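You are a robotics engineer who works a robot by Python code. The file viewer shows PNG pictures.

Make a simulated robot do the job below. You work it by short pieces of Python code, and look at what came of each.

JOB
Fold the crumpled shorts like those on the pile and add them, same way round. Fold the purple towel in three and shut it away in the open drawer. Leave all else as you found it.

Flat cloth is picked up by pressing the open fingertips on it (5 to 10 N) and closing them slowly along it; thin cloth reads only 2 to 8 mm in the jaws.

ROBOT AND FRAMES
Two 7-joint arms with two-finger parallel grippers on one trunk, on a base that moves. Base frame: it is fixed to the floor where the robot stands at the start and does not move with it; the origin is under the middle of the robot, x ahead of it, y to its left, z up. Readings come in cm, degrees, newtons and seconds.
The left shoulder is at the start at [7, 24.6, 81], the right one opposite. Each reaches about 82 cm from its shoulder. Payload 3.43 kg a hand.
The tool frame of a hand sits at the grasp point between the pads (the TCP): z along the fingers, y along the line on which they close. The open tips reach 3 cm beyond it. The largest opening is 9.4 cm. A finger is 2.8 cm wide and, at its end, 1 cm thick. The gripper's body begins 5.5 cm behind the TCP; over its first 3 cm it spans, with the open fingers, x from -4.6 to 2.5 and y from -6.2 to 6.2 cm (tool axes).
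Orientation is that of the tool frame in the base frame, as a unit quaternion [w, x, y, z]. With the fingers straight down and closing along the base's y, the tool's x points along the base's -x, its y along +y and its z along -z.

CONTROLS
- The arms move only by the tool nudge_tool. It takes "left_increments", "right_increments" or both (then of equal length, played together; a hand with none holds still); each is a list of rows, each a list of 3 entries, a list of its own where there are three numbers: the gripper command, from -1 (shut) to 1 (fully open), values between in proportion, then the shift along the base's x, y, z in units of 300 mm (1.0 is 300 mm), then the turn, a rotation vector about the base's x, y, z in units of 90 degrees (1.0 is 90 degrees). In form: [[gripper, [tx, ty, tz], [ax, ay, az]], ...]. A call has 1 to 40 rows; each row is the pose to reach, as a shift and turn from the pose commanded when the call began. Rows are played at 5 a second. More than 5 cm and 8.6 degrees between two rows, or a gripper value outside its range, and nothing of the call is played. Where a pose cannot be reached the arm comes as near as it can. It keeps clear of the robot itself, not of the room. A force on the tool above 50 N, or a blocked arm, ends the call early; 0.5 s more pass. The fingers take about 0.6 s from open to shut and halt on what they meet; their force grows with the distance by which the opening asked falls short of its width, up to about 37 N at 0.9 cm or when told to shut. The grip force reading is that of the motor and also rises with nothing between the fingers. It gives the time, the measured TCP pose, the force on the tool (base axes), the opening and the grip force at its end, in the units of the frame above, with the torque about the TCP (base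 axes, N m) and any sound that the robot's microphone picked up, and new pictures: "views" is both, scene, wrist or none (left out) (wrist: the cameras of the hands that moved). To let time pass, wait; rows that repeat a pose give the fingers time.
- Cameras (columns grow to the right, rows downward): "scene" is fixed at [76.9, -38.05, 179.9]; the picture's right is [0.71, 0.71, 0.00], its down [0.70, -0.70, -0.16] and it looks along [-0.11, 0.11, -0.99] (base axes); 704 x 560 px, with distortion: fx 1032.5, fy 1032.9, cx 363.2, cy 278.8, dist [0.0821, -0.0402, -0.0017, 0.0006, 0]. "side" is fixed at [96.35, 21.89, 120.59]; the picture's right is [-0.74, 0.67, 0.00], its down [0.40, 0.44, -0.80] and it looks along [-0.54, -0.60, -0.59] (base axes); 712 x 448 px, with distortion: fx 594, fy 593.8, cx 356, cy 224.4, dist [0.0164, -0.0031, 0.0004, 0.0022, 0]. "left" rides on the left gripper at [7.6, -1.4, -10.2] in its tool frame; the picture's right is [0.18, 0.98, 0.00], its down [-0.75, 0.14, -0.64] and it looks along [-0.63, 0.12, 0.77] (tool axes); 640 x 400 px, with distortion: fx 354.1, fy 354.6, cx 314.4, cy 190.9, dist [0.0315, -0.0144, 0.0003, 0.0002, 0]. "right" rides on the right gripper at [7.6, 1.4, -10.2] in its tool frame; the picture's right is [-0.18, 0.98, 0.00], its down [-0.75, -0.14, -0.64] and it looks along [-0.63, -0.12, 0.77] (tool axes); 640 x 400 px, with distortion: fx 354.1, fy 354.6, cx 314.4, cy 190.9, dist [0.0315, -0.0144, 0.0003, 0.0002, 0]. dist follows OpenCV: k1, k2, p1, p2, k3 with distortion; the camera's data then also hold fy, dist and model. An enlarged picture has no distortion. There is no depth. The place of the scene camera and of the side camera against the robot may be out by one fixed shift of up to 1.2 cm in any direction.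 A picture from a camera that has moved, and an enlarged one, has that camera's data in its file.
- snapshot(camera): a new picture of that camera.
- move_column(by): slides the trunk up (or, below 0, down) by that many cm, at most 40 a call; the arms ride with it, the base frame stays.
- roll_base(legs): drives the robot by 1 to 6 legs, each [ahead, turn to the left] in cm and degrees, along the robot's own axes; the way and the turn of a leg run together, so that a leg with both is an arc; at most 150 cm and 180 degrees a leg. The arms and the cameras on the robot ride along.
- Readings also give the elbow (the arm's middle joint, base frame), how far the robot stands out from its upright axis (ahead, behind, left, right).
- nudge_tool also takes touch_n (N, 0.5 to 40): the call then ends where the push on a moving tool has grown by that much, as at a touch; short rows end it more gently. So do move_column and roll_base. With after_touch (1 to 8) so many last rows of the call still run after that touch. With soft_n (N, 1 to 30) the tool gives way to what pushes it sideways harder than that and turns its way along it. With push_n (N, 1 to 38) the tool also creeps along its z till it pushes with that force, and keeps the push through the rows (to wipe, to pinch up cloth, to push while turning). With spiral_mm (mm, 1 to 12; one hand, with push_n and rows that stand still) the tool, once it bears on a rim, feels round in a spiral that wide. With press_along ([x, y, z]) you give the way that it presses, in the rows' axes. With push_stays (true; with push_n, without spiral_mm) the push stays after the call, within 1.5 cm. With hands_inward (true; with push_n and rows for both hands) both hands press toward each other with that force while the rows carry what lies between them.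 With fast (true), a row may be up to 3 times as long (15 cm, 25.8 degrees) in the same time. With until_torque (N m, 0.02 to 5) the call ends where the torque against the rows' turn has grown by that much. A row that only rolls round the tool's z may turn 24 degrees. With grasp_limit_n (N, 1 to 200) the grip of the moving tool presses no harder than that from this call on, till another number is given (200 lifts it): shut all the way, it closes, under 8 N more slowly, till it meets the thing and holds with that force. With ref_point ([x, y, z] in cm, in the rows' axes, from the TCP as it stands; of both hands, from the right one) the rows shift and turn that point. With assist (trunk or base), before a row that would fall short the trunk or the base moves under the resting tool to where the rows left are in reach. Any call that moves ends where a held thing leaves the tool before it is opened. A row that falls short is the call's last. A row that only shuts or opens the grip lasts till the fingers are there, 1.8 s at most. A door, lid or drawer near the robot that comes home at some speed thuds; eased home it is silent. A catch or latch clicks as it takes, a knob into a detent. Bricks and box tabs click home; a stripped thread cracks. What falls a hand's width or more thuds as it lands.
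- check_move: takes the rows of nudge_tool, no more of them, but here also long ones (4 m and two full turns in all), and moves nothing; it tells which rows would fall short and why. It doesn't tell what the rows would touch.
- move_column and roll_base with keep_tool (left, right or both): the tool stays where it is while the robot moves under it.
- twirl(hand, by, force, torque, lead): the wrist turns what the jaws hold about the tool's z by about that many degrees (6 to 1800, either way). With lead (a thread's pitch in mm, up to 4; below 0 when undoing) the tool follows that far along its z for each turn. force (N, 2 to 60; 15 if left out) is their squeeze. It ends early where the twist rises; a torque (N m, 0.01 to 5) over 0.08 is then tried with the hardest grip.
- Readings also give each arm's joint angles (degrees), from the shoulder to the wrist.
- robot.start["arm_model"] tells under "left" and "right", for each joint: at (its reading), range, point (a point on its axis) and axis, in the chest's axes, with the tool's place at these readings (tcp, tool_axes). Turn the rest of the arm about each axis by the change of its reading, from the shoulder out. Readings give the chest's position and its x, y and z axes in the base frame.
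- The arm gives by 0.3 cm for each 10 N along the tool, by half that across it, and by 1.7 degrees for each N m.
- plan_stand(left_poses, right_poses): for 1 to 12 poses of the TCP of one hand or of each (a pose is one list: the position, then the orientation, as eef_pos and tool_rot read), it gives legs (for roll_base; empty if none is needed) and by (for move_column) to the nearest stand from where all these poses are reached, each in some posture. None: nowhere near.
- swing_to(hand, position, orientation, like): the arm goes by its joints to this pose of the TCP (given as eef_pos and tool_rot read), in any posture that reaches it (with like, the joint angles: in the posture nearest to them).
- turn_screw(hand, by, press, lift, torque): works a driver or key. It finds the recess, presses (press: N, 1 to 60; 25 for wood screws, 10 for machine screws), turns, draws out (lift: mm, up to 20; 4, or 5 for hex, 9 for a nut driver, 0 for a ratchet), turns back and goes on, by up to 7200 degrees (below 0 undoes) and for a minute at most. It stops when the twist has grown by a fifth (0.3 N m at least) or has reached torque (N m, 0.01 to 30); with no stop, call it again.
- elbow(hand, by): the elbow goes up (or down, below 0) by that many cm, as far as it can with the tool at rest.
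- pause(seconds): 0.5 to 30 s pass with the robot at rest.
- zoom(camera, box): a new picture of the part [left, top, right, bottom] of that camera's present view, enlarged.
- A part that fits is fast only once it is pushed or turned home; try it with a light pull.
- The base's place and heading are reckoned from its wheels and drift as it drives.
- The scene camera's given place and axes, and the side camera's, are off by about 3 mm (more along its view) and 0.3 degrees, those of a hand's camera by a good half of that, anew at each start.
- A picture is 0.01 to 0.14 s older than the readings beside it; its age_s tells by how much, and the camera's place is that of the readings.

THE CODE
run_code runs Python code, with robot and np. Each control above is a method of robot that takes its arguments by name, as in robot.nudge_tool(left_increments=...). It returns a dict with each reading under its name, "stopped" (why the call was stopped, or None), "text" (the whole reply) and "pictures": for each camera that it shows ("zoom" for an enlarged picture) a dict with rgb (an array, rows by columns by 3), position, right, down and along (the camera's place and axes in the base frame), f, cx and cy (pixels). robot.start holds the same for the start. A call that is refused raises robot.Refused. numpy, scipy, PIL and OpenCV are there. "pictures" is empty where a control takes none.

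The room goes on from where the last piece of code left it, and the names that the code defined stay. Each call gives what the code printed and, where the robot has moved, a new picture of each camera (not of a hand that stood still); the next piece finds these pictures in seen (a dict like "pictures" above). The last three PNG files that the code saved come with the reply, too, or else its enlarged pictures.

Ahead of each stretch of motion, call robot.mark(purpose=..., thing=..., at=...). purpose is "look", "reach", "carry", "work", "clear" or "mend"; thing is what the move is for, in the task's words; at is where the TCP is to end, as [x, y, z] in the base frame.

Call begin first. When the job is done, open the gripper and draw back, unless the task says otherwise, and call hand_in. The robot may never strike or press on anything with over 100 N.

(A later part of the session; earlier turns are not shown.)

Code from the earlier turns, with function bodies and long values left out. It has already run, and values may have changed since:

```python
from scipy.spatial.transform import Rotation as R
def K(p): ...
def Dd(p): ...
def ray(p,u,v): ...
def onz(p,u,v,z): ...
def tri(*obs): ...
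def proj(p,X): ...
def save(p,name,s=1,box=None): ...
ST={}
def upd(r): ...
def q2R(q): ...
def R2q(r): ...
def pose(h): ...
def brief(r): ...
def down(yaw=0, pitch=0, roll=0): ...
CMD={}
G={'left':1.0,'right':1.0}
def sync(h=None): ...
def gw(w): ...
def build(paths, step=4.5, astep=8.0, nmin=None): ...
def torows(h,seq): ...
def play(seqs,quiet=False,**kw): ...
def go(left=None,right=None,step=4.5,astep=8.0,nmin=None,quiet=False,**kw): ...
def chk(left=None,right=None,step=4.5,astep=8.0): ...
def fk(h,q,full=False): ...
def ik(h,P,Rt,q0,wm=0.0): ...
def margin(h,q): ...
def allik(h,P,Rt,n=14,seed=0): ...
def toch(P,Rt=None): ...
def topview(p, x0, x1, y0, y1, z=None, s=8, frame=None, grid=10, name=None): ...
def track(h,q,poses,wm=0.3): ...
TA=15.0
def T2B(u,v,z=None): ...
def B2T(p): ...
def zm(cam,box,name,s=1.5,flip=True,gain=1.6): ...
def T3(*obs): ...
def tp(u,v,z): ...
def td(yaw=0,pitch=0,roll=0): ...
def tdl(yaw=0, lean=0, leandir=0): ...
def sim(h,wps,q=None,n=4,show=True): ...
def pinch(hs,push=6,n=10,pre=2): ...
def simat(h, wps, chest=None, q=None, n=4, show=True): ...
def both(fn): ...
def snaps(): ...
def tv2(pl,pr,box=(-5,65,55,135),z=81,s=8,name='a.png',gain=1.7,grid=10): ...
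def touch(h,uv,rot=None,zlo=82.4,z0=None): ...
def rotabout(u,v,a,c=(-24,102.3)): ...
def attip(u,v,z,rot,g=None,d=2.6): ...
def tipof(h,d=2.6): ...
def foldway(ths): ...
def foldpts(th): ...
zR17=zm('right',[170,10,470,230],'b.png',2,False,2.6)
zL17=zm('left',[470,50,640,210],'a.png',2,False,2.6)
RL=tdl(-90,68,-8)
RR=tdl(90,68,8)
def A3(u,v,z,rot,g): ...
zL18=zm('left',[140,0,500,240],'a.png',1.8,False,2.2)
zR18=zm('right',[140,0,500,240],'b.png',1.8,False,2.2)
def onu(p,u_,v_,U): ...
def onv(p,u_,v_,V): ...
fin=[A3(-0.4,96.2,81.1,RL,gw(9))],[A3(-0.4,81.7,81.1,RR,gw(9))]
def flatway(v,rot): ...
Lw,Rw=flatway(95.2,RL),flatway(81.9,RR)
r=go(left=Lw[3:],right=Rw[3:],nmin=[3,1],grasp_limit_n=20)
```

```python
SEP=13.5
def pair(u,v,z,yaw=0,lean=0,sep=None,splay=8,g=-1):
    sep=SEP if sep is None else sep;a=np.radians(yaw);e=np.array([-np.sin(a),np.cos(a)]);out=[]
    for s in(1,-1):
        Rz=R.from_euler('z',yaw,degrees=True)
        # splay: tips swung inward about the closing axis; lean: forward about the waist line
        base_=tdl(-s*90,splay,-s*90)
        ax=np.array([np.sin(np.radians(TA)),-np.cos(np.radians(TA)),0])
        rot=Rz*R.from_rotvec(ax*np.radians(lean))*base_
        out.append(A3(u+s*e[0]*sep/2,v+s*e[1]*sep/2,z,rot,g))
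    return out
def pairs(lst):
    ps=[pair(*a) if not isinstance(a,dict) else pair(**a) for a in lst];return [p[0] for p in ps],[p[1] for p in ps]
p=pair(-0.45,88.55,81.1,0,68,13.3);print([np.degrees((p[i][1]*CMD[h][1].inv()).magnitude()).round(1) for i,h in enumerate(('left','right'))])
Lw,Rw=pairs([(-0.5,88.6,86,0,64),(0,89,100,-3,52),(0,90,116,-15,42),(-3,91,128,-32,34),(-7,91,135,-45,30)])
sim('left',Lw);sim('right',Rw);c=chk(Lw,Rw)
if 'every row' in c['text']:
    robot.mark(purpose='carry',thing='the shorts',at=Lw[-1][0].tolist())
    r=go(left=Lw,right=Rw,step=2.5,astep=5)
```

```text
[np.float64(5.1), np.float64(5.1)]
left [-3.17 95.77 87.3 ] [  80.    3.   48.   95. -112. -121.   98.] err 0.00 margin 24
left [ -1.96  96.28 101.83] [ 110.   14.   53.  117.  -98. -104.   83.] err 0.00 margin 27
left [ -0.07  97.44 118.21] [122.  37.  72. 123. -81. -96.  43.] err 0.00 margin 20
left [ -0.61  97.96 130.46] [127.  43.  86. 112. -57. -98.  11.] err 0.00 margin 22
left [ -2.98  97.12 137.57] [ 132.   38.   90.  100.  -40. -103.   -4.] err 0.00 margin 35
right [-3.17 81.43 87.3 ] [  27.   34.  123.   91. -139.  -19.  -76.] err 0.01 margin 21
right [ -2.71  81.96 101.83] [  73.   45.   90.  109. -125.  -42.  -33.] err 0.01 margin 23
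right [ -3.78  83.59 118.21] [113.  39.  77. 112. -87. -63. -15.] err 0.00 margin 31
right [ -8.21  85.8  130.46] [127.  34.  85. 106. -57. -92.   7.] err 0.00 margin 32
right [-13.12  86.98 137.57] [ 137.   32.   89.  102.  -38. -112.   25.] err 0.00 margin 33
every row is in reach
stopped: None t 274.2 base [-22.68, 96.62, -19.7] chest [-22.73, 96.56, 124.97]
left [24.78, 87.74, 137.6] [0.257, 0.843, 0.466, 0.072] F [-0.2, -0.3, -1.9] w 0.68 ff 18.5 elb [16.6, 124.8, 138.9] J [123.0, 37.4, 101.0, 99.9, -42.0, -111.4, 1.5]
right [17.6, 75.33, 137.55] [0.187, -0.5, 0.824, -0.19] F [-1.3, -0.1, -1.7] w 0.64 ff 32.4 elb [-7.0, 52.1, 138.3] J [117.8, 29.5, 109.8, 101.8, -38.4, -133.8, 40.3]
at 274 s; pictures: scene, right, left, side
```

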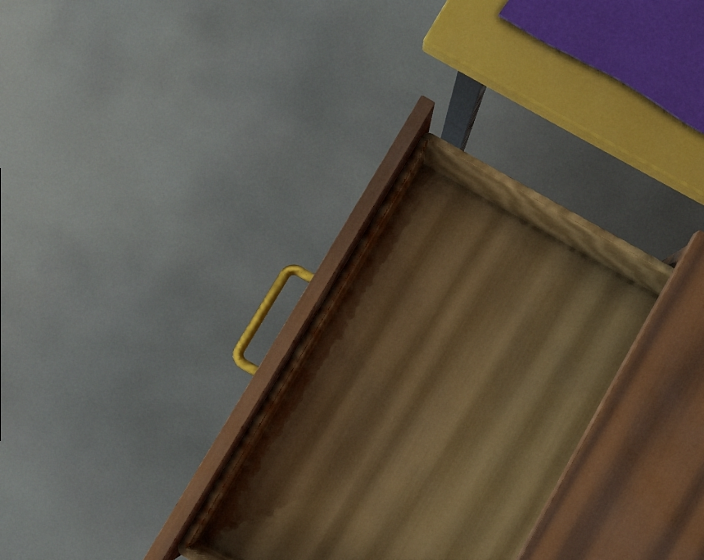

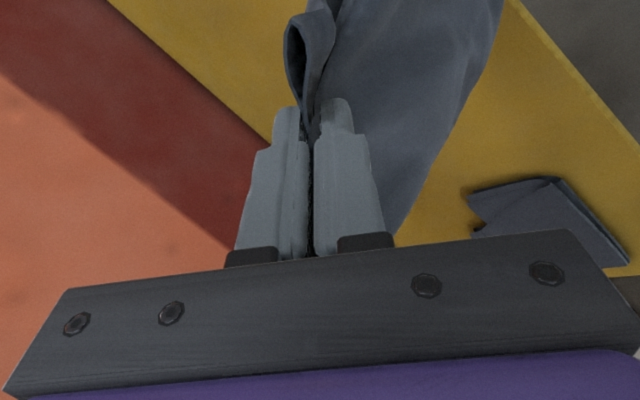

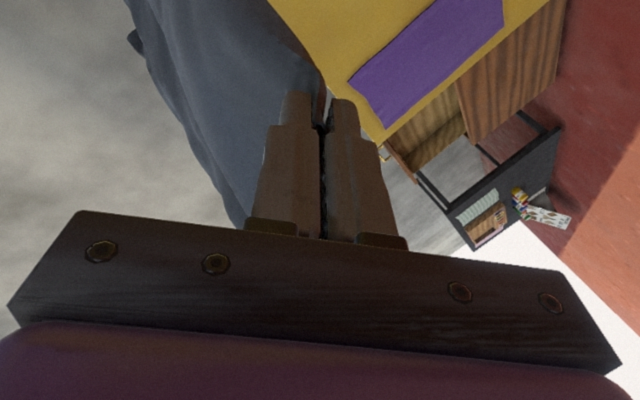

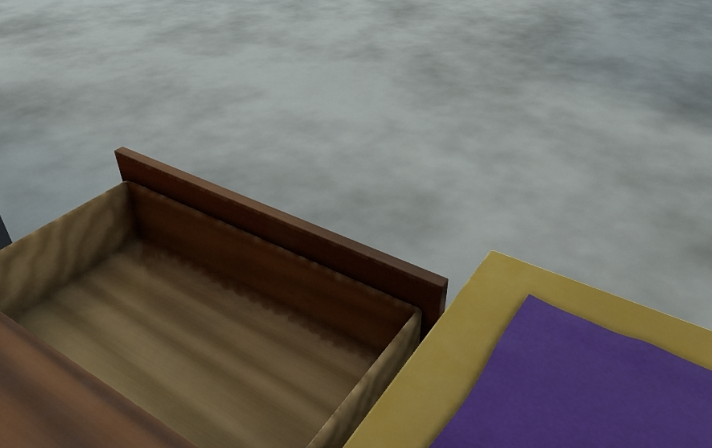

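```python
c0=B2T(ST['chest position']);hd=ST['robot x, y, heading'][2]-TA
d=np.array([-20.5,140])-c0[:2];ch=np.degrees(np.arctan2(d[1],d[0]));half=ch-15
arc=np.linalg.norm(d)*np.radians(half)/np.sin(np.radians(half))
legs=[[0,float(ch+half-hd)],[float(arc),float(-2*half)]];print(legs)
robot.mark(purpose='carry',thing='the shorts',at=tp(26,159,137).tolist())
r=upd(robot.roll_base(legs=legs));sync();brief(r)
print(B2T(ST['chest position']),tipof('left',3),tipof('right',3))
```

```text
[[0, 100.13032580963136], [35.29842930267707, -50.430325809631356]]
stopped: None t 282.4 base [-3.18, 124.65, 30.1] chest [-3.14, 124.7, 124.97]
left [34.13, 155.38, 137.66] [0.202, 0.568, 0.779, 0.173] F [0.2, -0.5, -1.6] w 0.7 ff 19.9 elb [0.4, 172.9, 139.1] J [123.4, 37.4, 100.7, 99.9, -41.8, -111.3, 1.4]
right [39.02, 141.94, 137.56] [-0.249, 0.798, -0.54, 0.094] F [-0.9, -0.8, -1.4] w 0.62 ff 31.9 elb [40.8, 108.2, 138.5] J [118.6, 29.4, 109.0, 101.6, -38.0, -133.7, 40.7]
[-20.39 140.05 124.97] [ 25.07 159.76 135.08] [ 26.24 146.32 134.99]
at 283 s; pictures: scene, right, left, side
```

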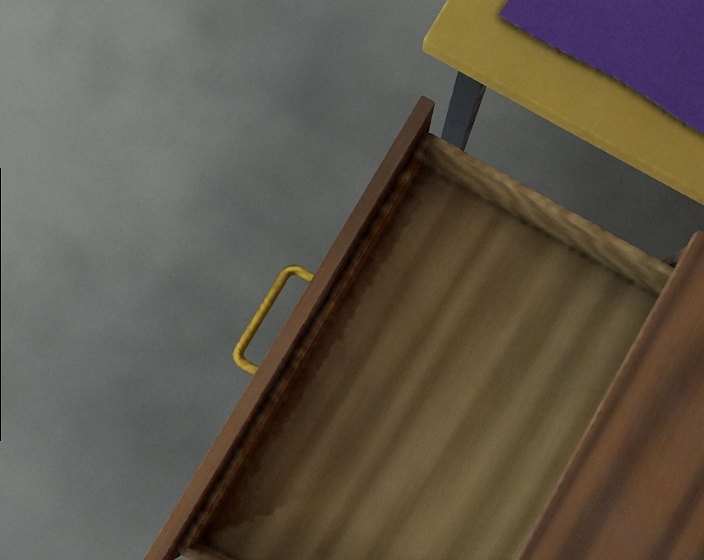

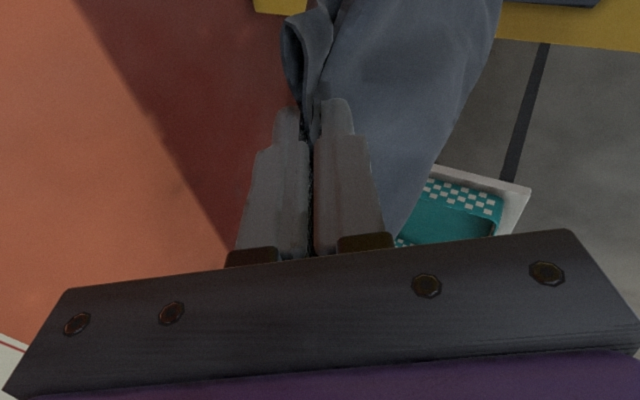

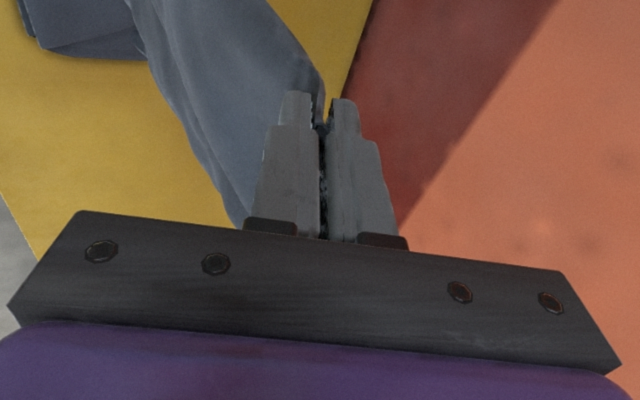

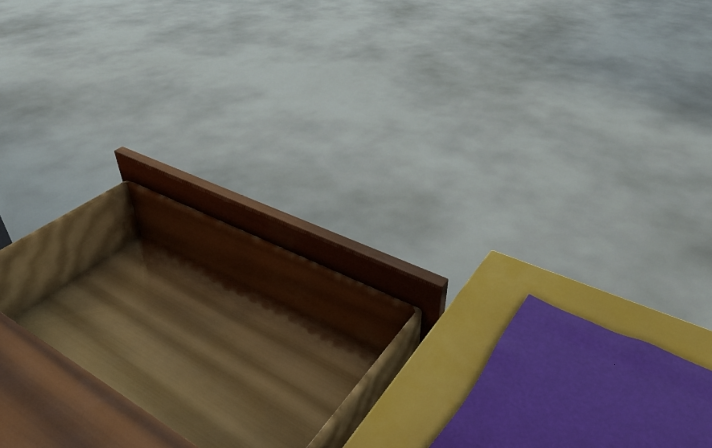

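```python
pl,pr=seen['left'],seen['right']
zL=zm('left',[0,0,240,150],'a.png',1.8,False,2.0);zR=zm('right',[440,0,640,80],'b.png',1.8,False,2.2)
print('front edge',[B2T(onz(pl,*uv,80.1)) for uv in[(1,193),(33,258)]],'left end',[B2T(onz(pr,*uv,80.1)) for uv in[(500,39),(638,52),(256,12)]])
print('pile',B2T(onz(pl,44,49,83)),B2T(onz(pl,147,60,81.6)),B2T(onz(pr,597,5,82.5)))
```

```text
front edge [array([  0.2 , 104.59,  80.1 ]), array([-0.08, 81.75, 80.1 ])] left end [array([ 22.58, 169.75,  80.1 ]), array([  3.94, 169.14,  80.1 ]), array([ 73.52, 170.75,  80.1 ])]
pile [ 13.5  135.64  83.  ] [ 27.69 133.11  81.6 ] [ 11.85 162.21  82.5 ]
at 287 s; pictures: a.png, b.png
```

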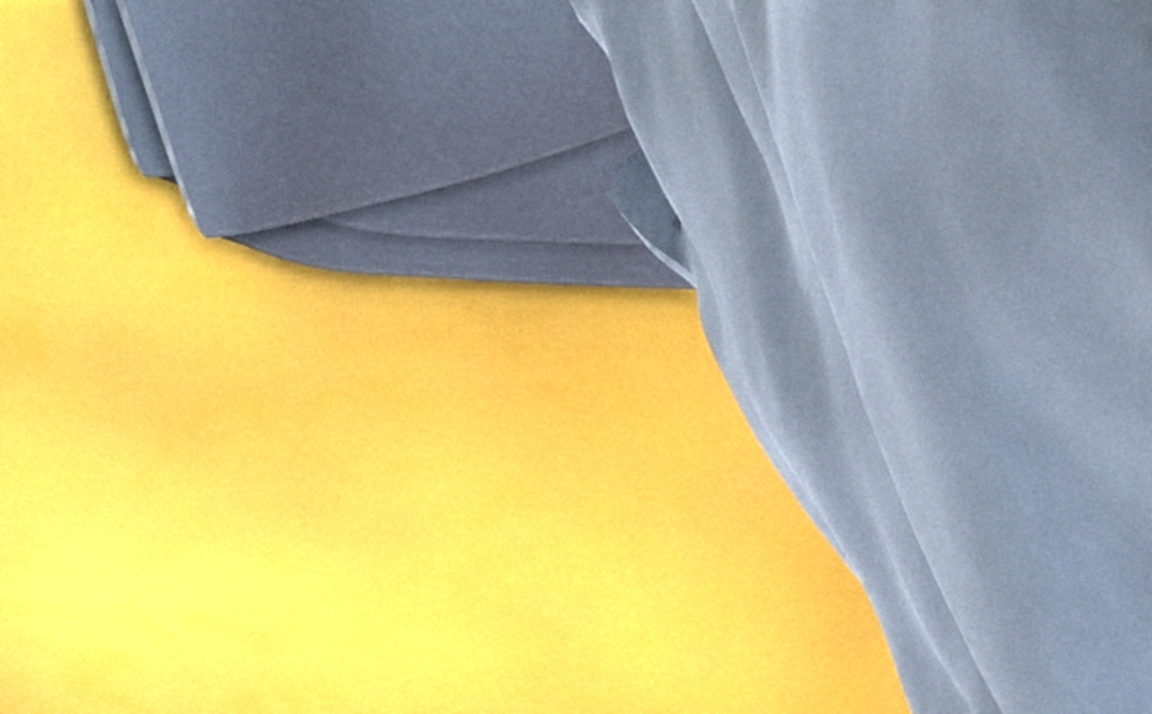

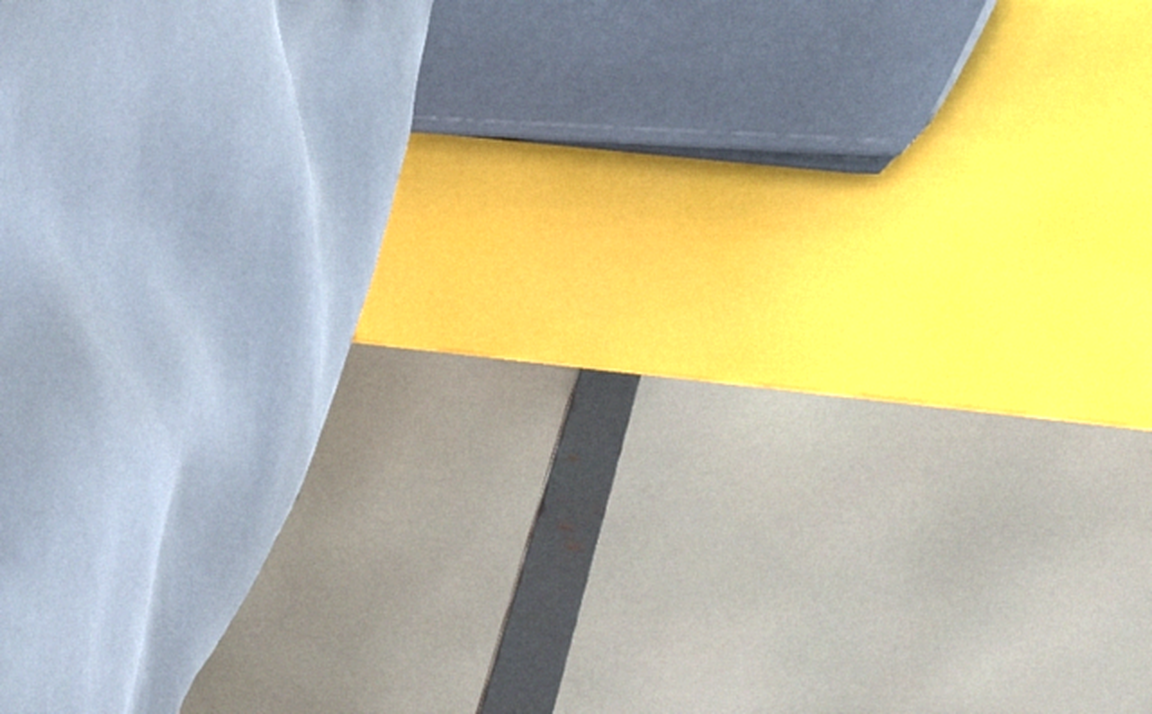

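```python
print(B2T(ST['chest position']),tipof('left',3),tipof('right',3),ST['left_width'],ST['right_width'],G)
VC=153.8
ph1=[(34.5,VC,133,0,26),(34.5,VC,128,0,24),(31,VC,124.5,0,22),(20,VC,115.5,0,16)]
ph2=[(10,VC,106,0,8)]
ph3=[(14,VC,105,0,2),(22,VC,101.5,0,-8),(30,VC,94,0,-18),(35,VC,87.5,0,-25)]
Lw,Rw=pairs(ph1+ph2+ph3);sim('left',Lw);sim('right',Rw);c=chk(Lw,Rw)
```

```text
[-20.39 140.05 124.97] [ 25.07 159.76 135.08] [ 26.24 146.32 134.99] 0.7 0.62 {'left': -1.0, 'right': -1.0}
left [ 33.2  160.97 135.67] [127.  26.  83.  76. -38. -98. -25.] err 0.00 margin 41
left [ 33.29 160.97 130.71] [125.  28.  80.  82. -41. -92. -25.] err 0.00 margin 43
left [ 29.89 160.97 127.25] [124.  34.  80.  93. -44. -91. -20.] err 0.00 margin 45
left [ 19.18 160.97 118.36] [120.  49.  79. 121. -50. -89.  -8.] err 0.00 margin 23
left [  9.59 160.97 108.94] [114.  58.  73. 140. -59. -85.  -1.] err 0.01 margin 4
left [ 13.9  160.97 107.97] [113.  50.  70. 127. -52. -85.  -7.] err 0.01 margin 7
left [ 22.41 160.97 104.44] [109.  32.  64.  99. -39. -86. -22.] err 0.00 margin 23
left [ 30.92 160.97  96.83] [ 95.  10.  60.  57. -24. -98. -36.] err 0.00 margin 33
left [ 36.26 160.97  90.19] [  77.  -11.   58.   11.  -16. -113.  -46.] err 3.34 margin 9
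right [ 33.2  146.63 135.67] [ 132.   27.   82.   86.  -41. -108.   17.] err 0.00 margin 37
right [ 33.29 146.63 130.71] [ 129.   29.   80.   92.  -45. -103.   17.] err 0.00 margin 39
right [ 29.89 146.63 127.25] [ 128.   32.   80.  101.  -47. -101.   23.] err 0.00 margin 41
right [ 19.18 146.63 118.36] [124.  34.  80. 123. -51. -94.  40.] err 0.00 margin 21
right [  9.59 146.63 108.94] [116.  28.  77. 135. -61. -84.  55.] err 0.00 margin 9
right [ 13.9  146.63 107.97] [113.  32.  74. 128. -58. -81.  41.] err 0.00 margin 11
right [ 22.41 146.63 104.44] [108.  32.  68. 109. -48. -79.  17.] err 0.00 margin 20
right [ 30.92 146.63  96.83] [ 97.  23.  62.  79. -33. -81.  -7.] err 0.00 margin 42
right [ 36.26 146.63  90.19] [ 83.   9.  62.  43. -20. -94. -21.] err 0.00 margin 32
left hand would fall short: row 23 (row 23: the arm is stretched; short by 3.7 cm and 3.0 degrees; no clear posture reaches the last pose from here; it does with the base 10.0 cm ahead and 0.0 to the left; it does with the tool turned by [9.0, -28.0, 4.0] degrees about the base axes; with assist the robot looks for a place from which the rows are in reach)
at 288 s; pictures: scene, side
```

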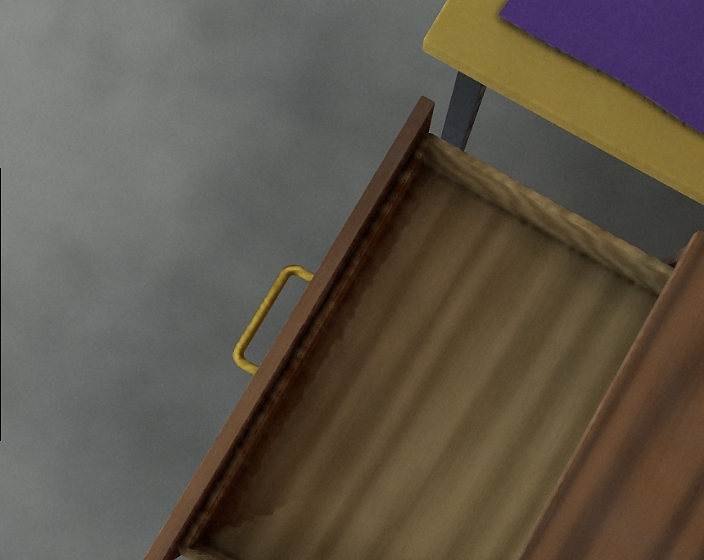

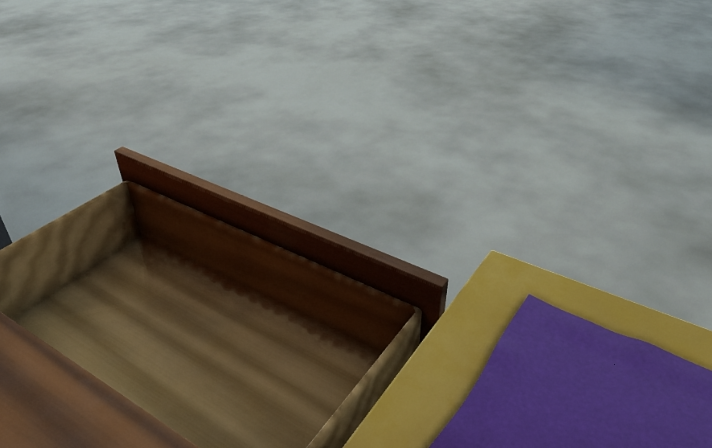

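```python
Lw,Rw=pairs(ph1)
robot.mark(purpose='carry',thing='the shorts onto the pile',at=tp(36,161,90).tolist())
r=go(left=Lw,right=Rw,step=1.5,astep=4)
pl,pr=snaps();tv2(pl,pr,box=(0,50,122,172),z=83.5,s=12,grid=5,gain=1.9)
```

```text
stopped: None t 294.8 base [-3.18, 124.65, 30.1] chest [-3.24, 124.7, 124.95]
left [29.66, 155.17, 118.36] [0.141, 0.608, 0.778, 0.071] F [0.3, -0.4, -0.7] w 0.7 ff 19.7 elb [-2.0, 177.0, 130.7] J [105.2, 49.3, 94.5, 121.3, -52.0, -99.8, -1.7]
right [33.28, 141.28, 118.36] [-0.152, 0.791, -0.592, 0.03] F [-0.4, -0.2, -0.9] w 0.62 ff 31.8 elb [43.8, 108.1, 129.6] J [98.8, 33.0, 102.7, 122.6, -51.2, -119.7, 53.6]
at 295 s; pictures: scene, right, left, side, a.png
```

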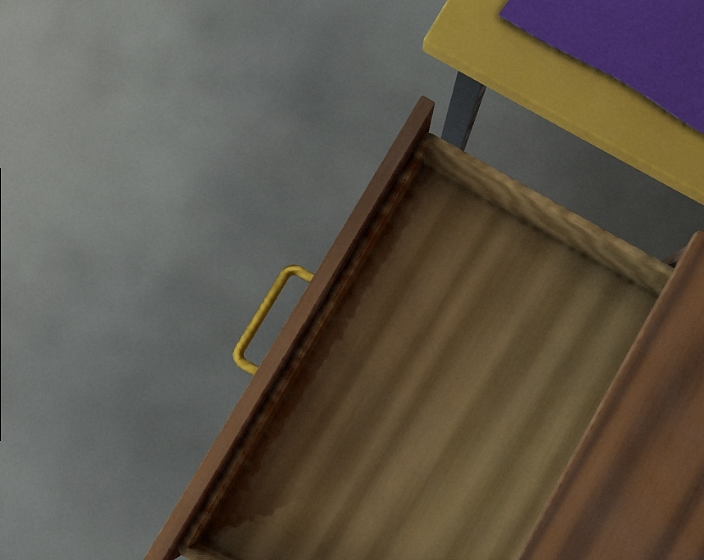

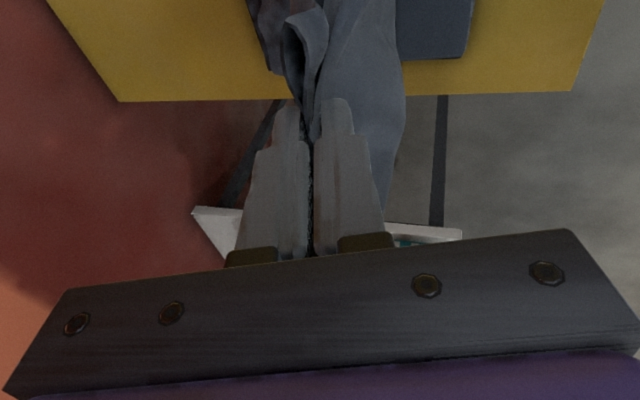

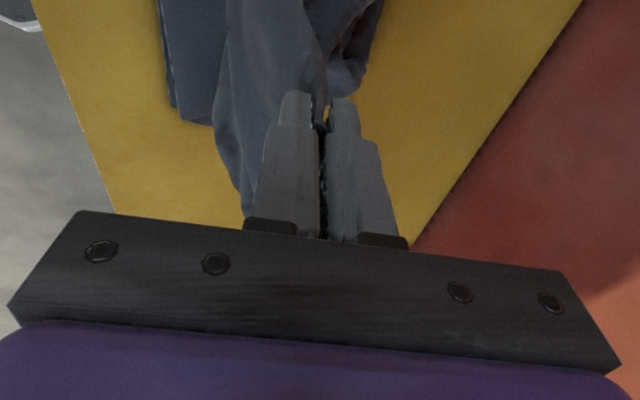

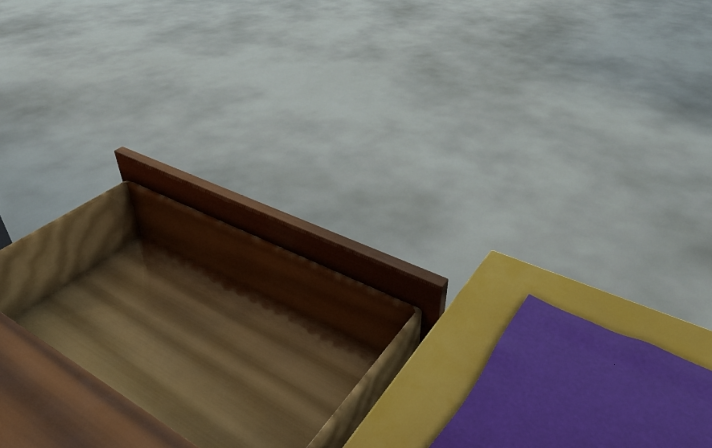

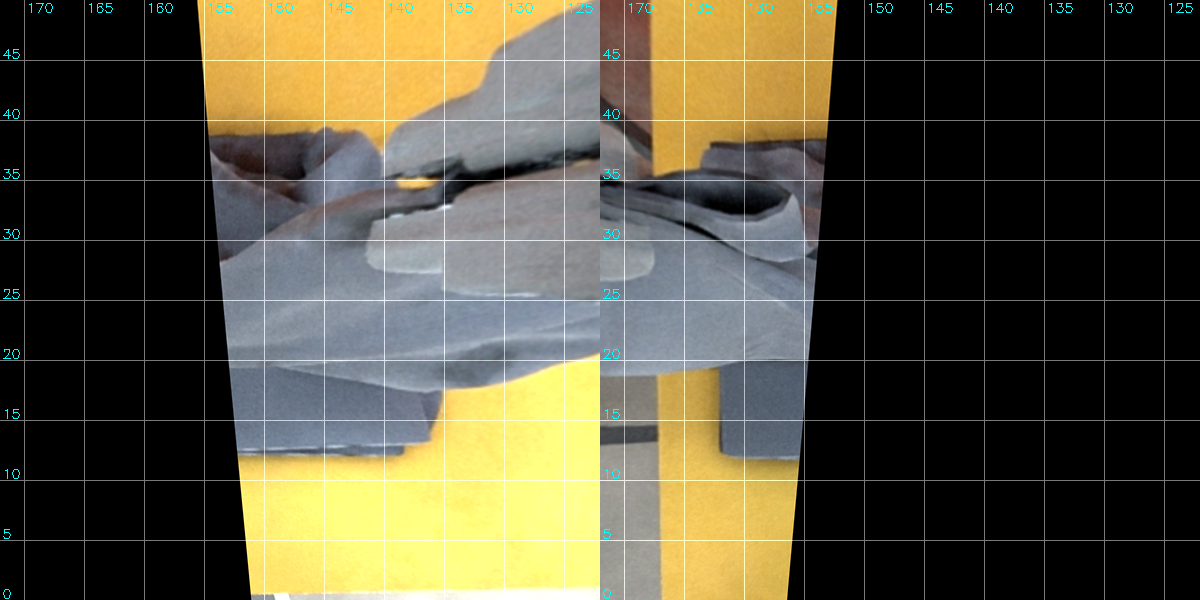

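```python
Lw,Rw=pairs([dict(u=13,v=VC,z=110.5,lean=8,splay=6),dict(u=6.5,v=VC,z=105.5,lean=-2,splay=3)]);c=chk(Lw,Rw)
if 'every row' in c['text']:
    r=go(left=Lw,right=Rw,step=1.5,astep=4)
    pl,pr=snaps();tv2(pl,pr,box=(0,50,122,172),z=83.5,s=12,grid=5,gain=1.9)
    zL=zm('left',[300,0,620,200],'b.png',1.8,False,2.2);zR=zm('right',[20,0,340,200],'c.png',1.8,False,2.2)
```

```text
every row is in reach
stopped: None t 297.9 base [-3.18, 124.65, 30.1] chest [-3.27, 124.7, 124.93]
left [17.54, 151.6, 108.48] [0.01, 0.608, 0.793, -0.029] F [0.1, -0.1, 0.1] w 0.7 ff 20.3 elb [-4.3, 177.9, 128.6] J [101.8, 54.6, 84.2, 138.9, -47.5, -103.2, 10.8]
right [21.06, 138.35, 108.51] [-0.003, 0.793, -0.608, -0.031] F [0.3, 0.9, 0.1] w 0.62 ff 31.5 elb [43.8, 112.1, 125.2] J [90.0, 25.5, 94.8, 131.1, -51.4, -109.6, 66.0]
at 298 s; pictures: scene, right, left, side, a.png, b.png, c.png
```

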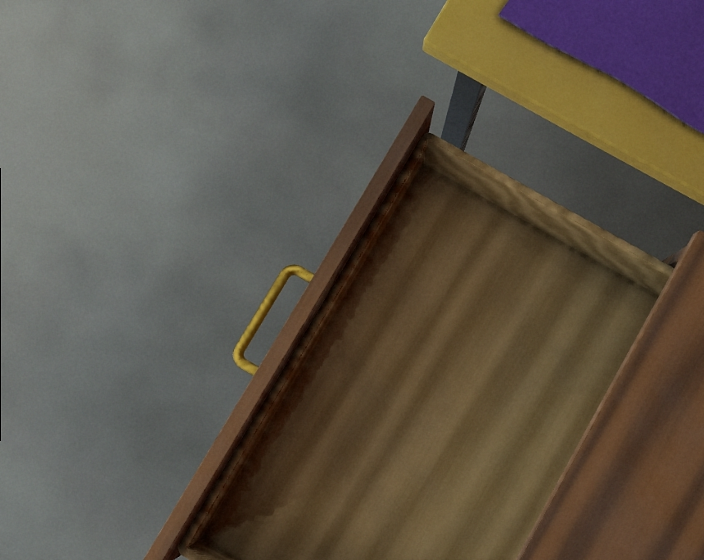

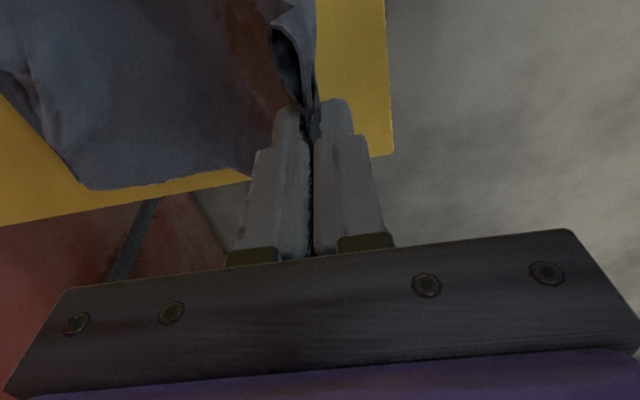

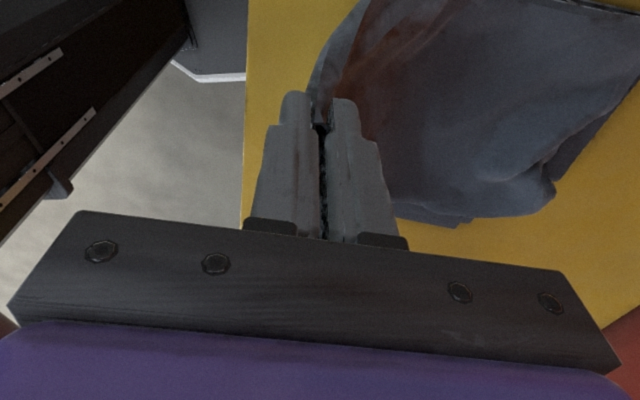

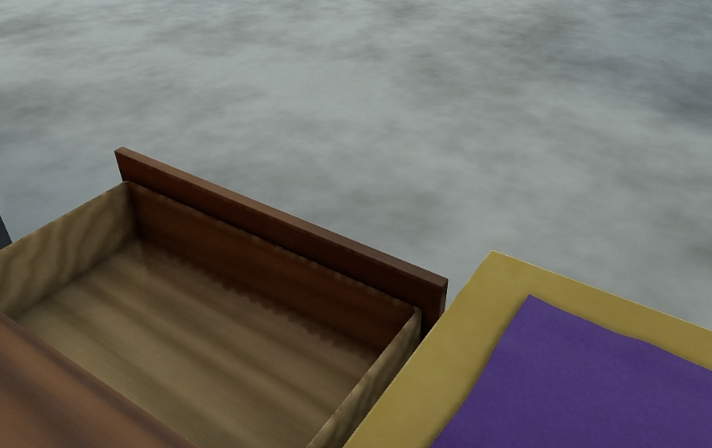

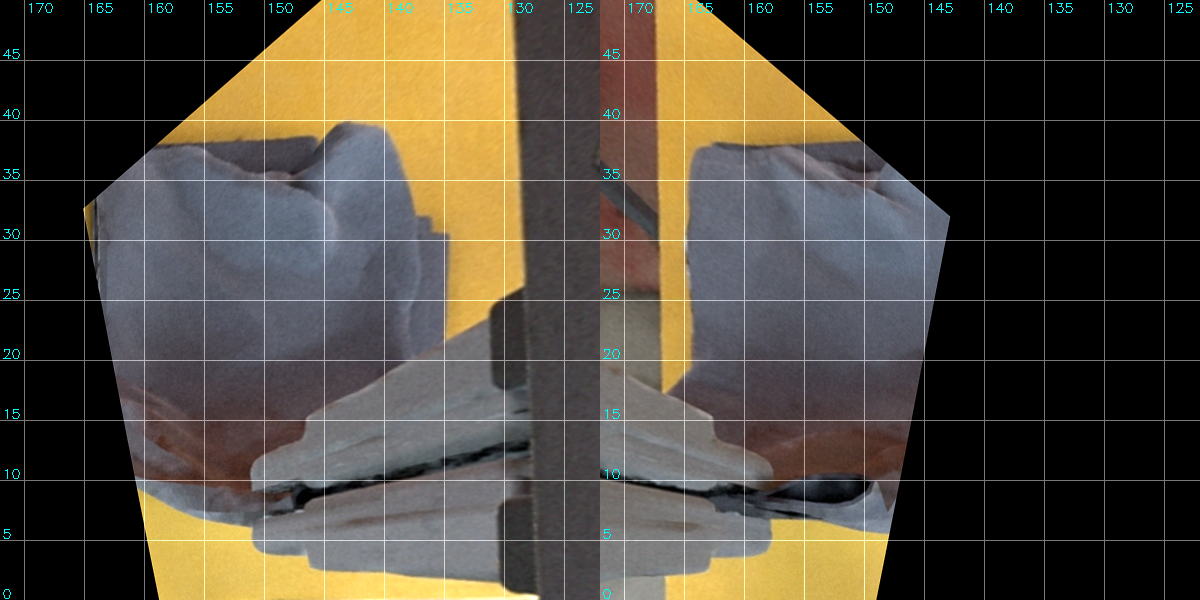

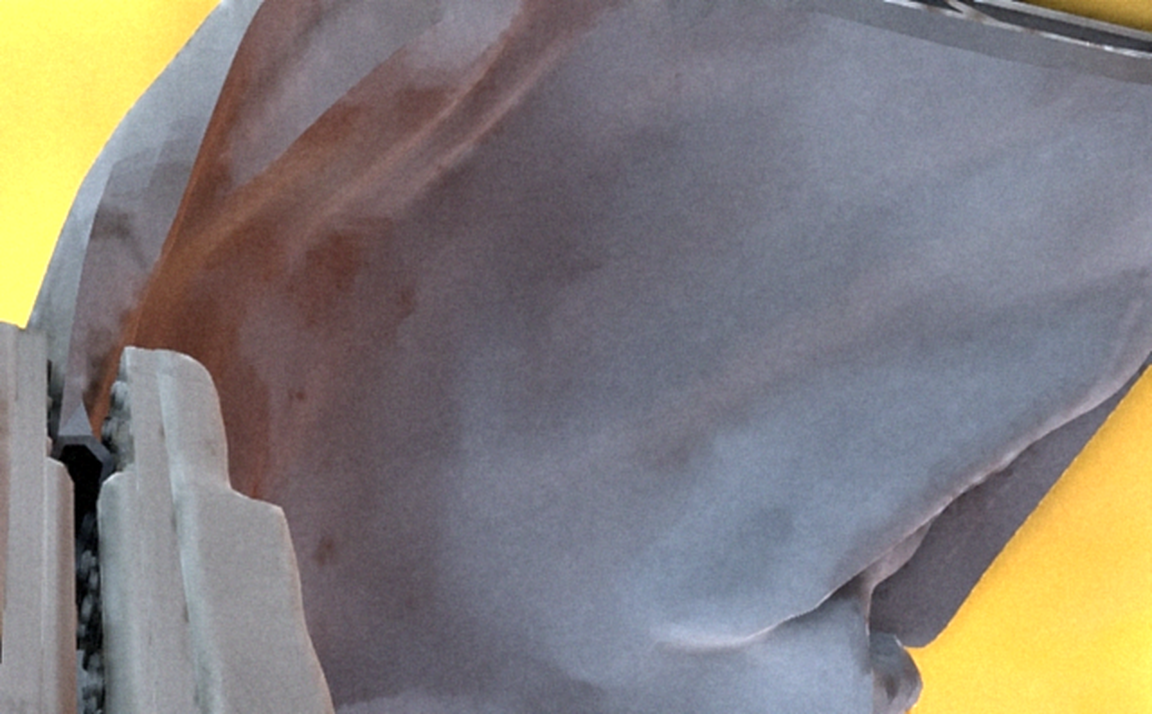

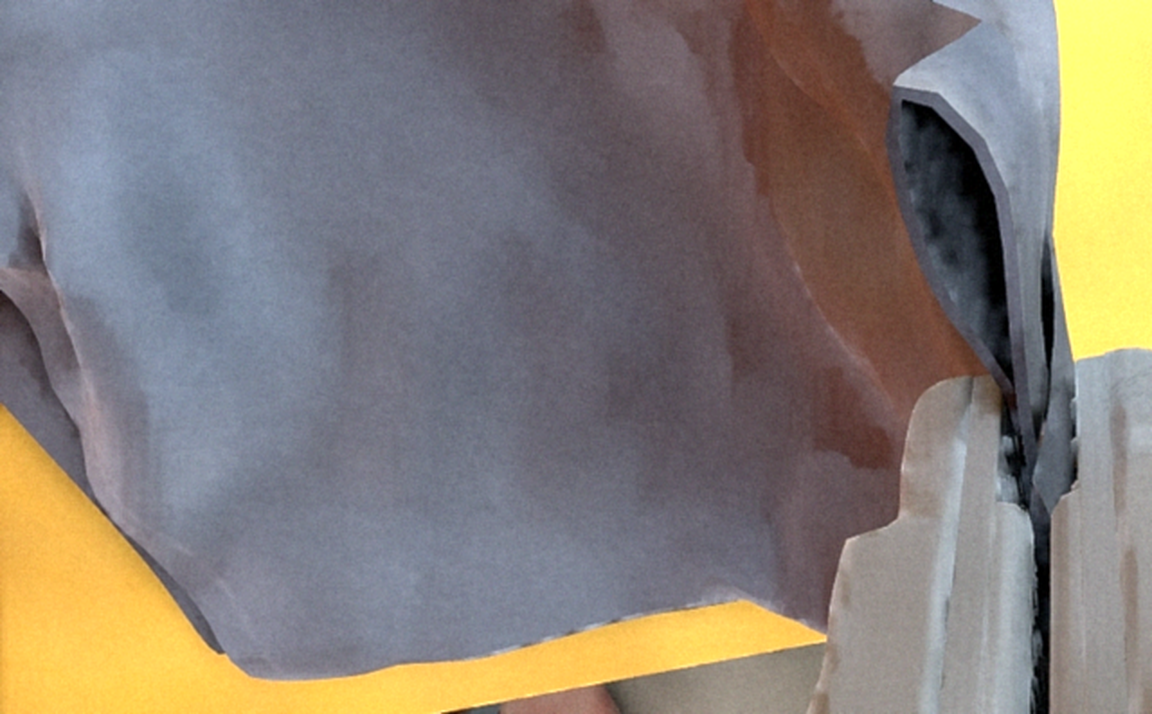

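```python
pL20,pR20=pl,pr
print('notch',T3((zL,865/1.8,585/1.8),(zR,45/1.8,265/1.8)))
zL2=zm('left',[430,90,640,240],'a.png',1.9,False,2.4);zR2=zm('right',[0,40,160,200],'b.png',1.9,False,2.6)
```

```text
notch (array([ 33.2 , 148.75,  85.15]), [0.4, 0.4])
at 298 s; pictures: a.png, b.png
```

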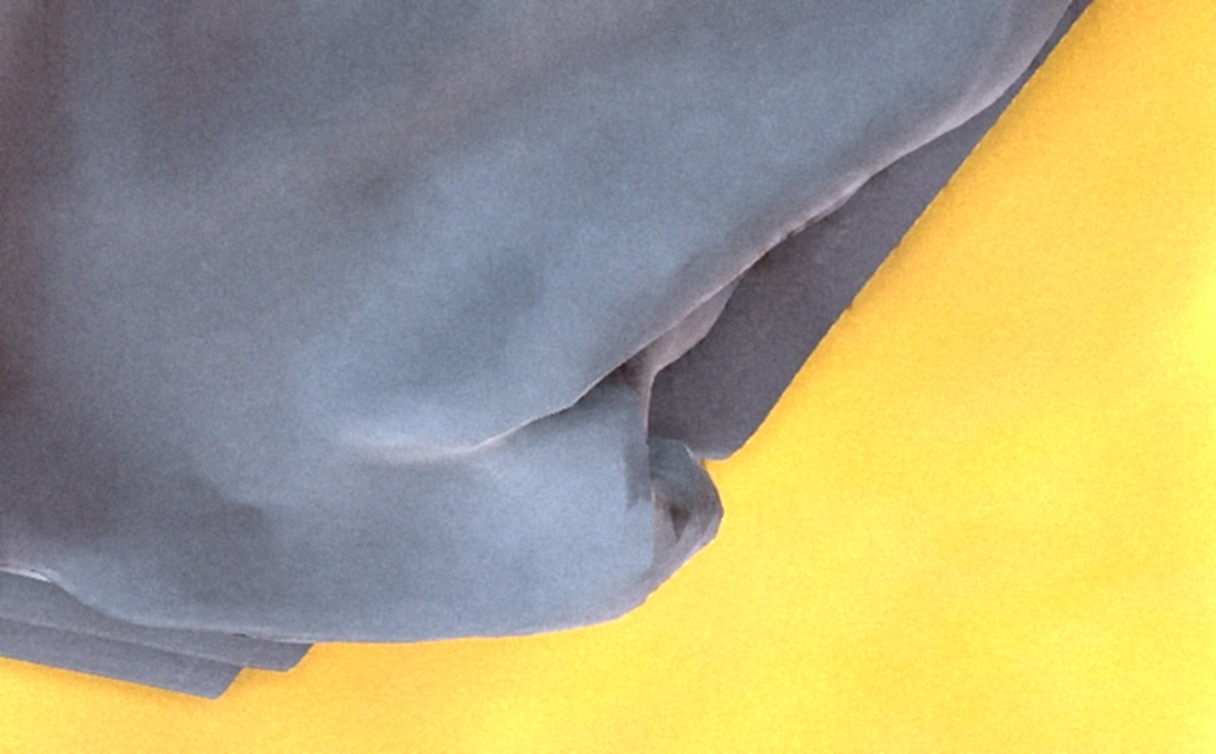

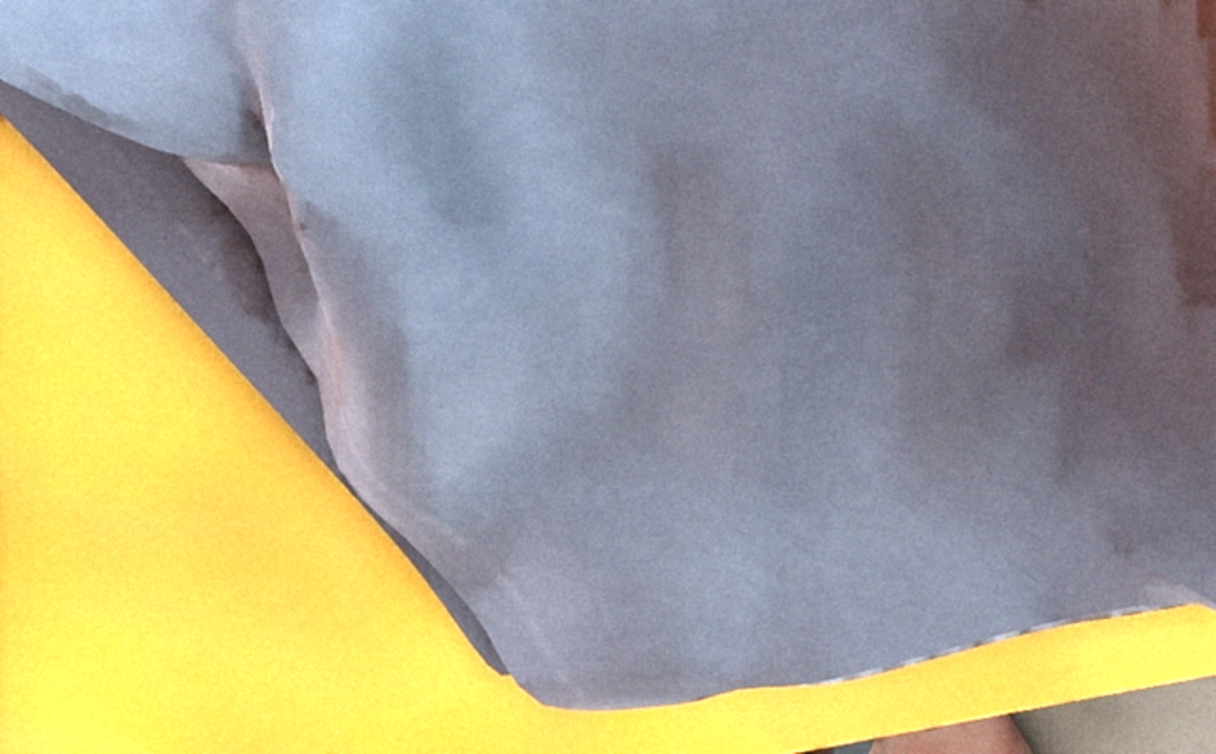

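```python
robot.mark(purpose='work',thing='laying the legs of the shorts on the pile',at=tp(6,157.5,116).tolist())
Lw,Rw=pairs([dict(u=5.5,v=VC-3,z=112,lean=-4,splay=3)]);c=chk(Lw,Rw)
if 'every row' in c['text']:
    r=go(left=Lw,right=Rw,step=1.0,astep=4)
    pl,pr=snaps();tv2(pl,pr,box=(0,50,122,172),z=84,s=12,grid=5,gain=1.9)
    zL=zm('left',[340,0,640,220],'b.png',1.8,False,2.3);zR=zm('right',[0,0,300,200],'c.png',1.8,False,2.4)
```

```text
every row is in reach
stopped: None t 300.3 base [-3.18, 124.65, 30.1] chest [-3.26, 124.72, 125.0]
left [17.45, 148.56, 114.94] [-0.001, 0.608, 0.793, -0.042] F [0.5, -0.4, -1.0] w 0.7 ff 20.0 elb [-1.9, 176.5, 132.9] J [111.5, 48.0, 88.7, 135.6, -30.8, -107.2, 16.5]
right [20.99, 135.25, 114.92] [0.012, 0.793, -0.608, -0.04] F [0.0, 0.8, -0.7] w 0.62 ff 32.1 elb [43.8, 109.0, 129.7] J [99.0, 31.2, 101.1, 134.2, -35.2, -111.4, 66.0]
at 301 s; pictures: scene, right, left, side, a.png, b.png, c.png
```

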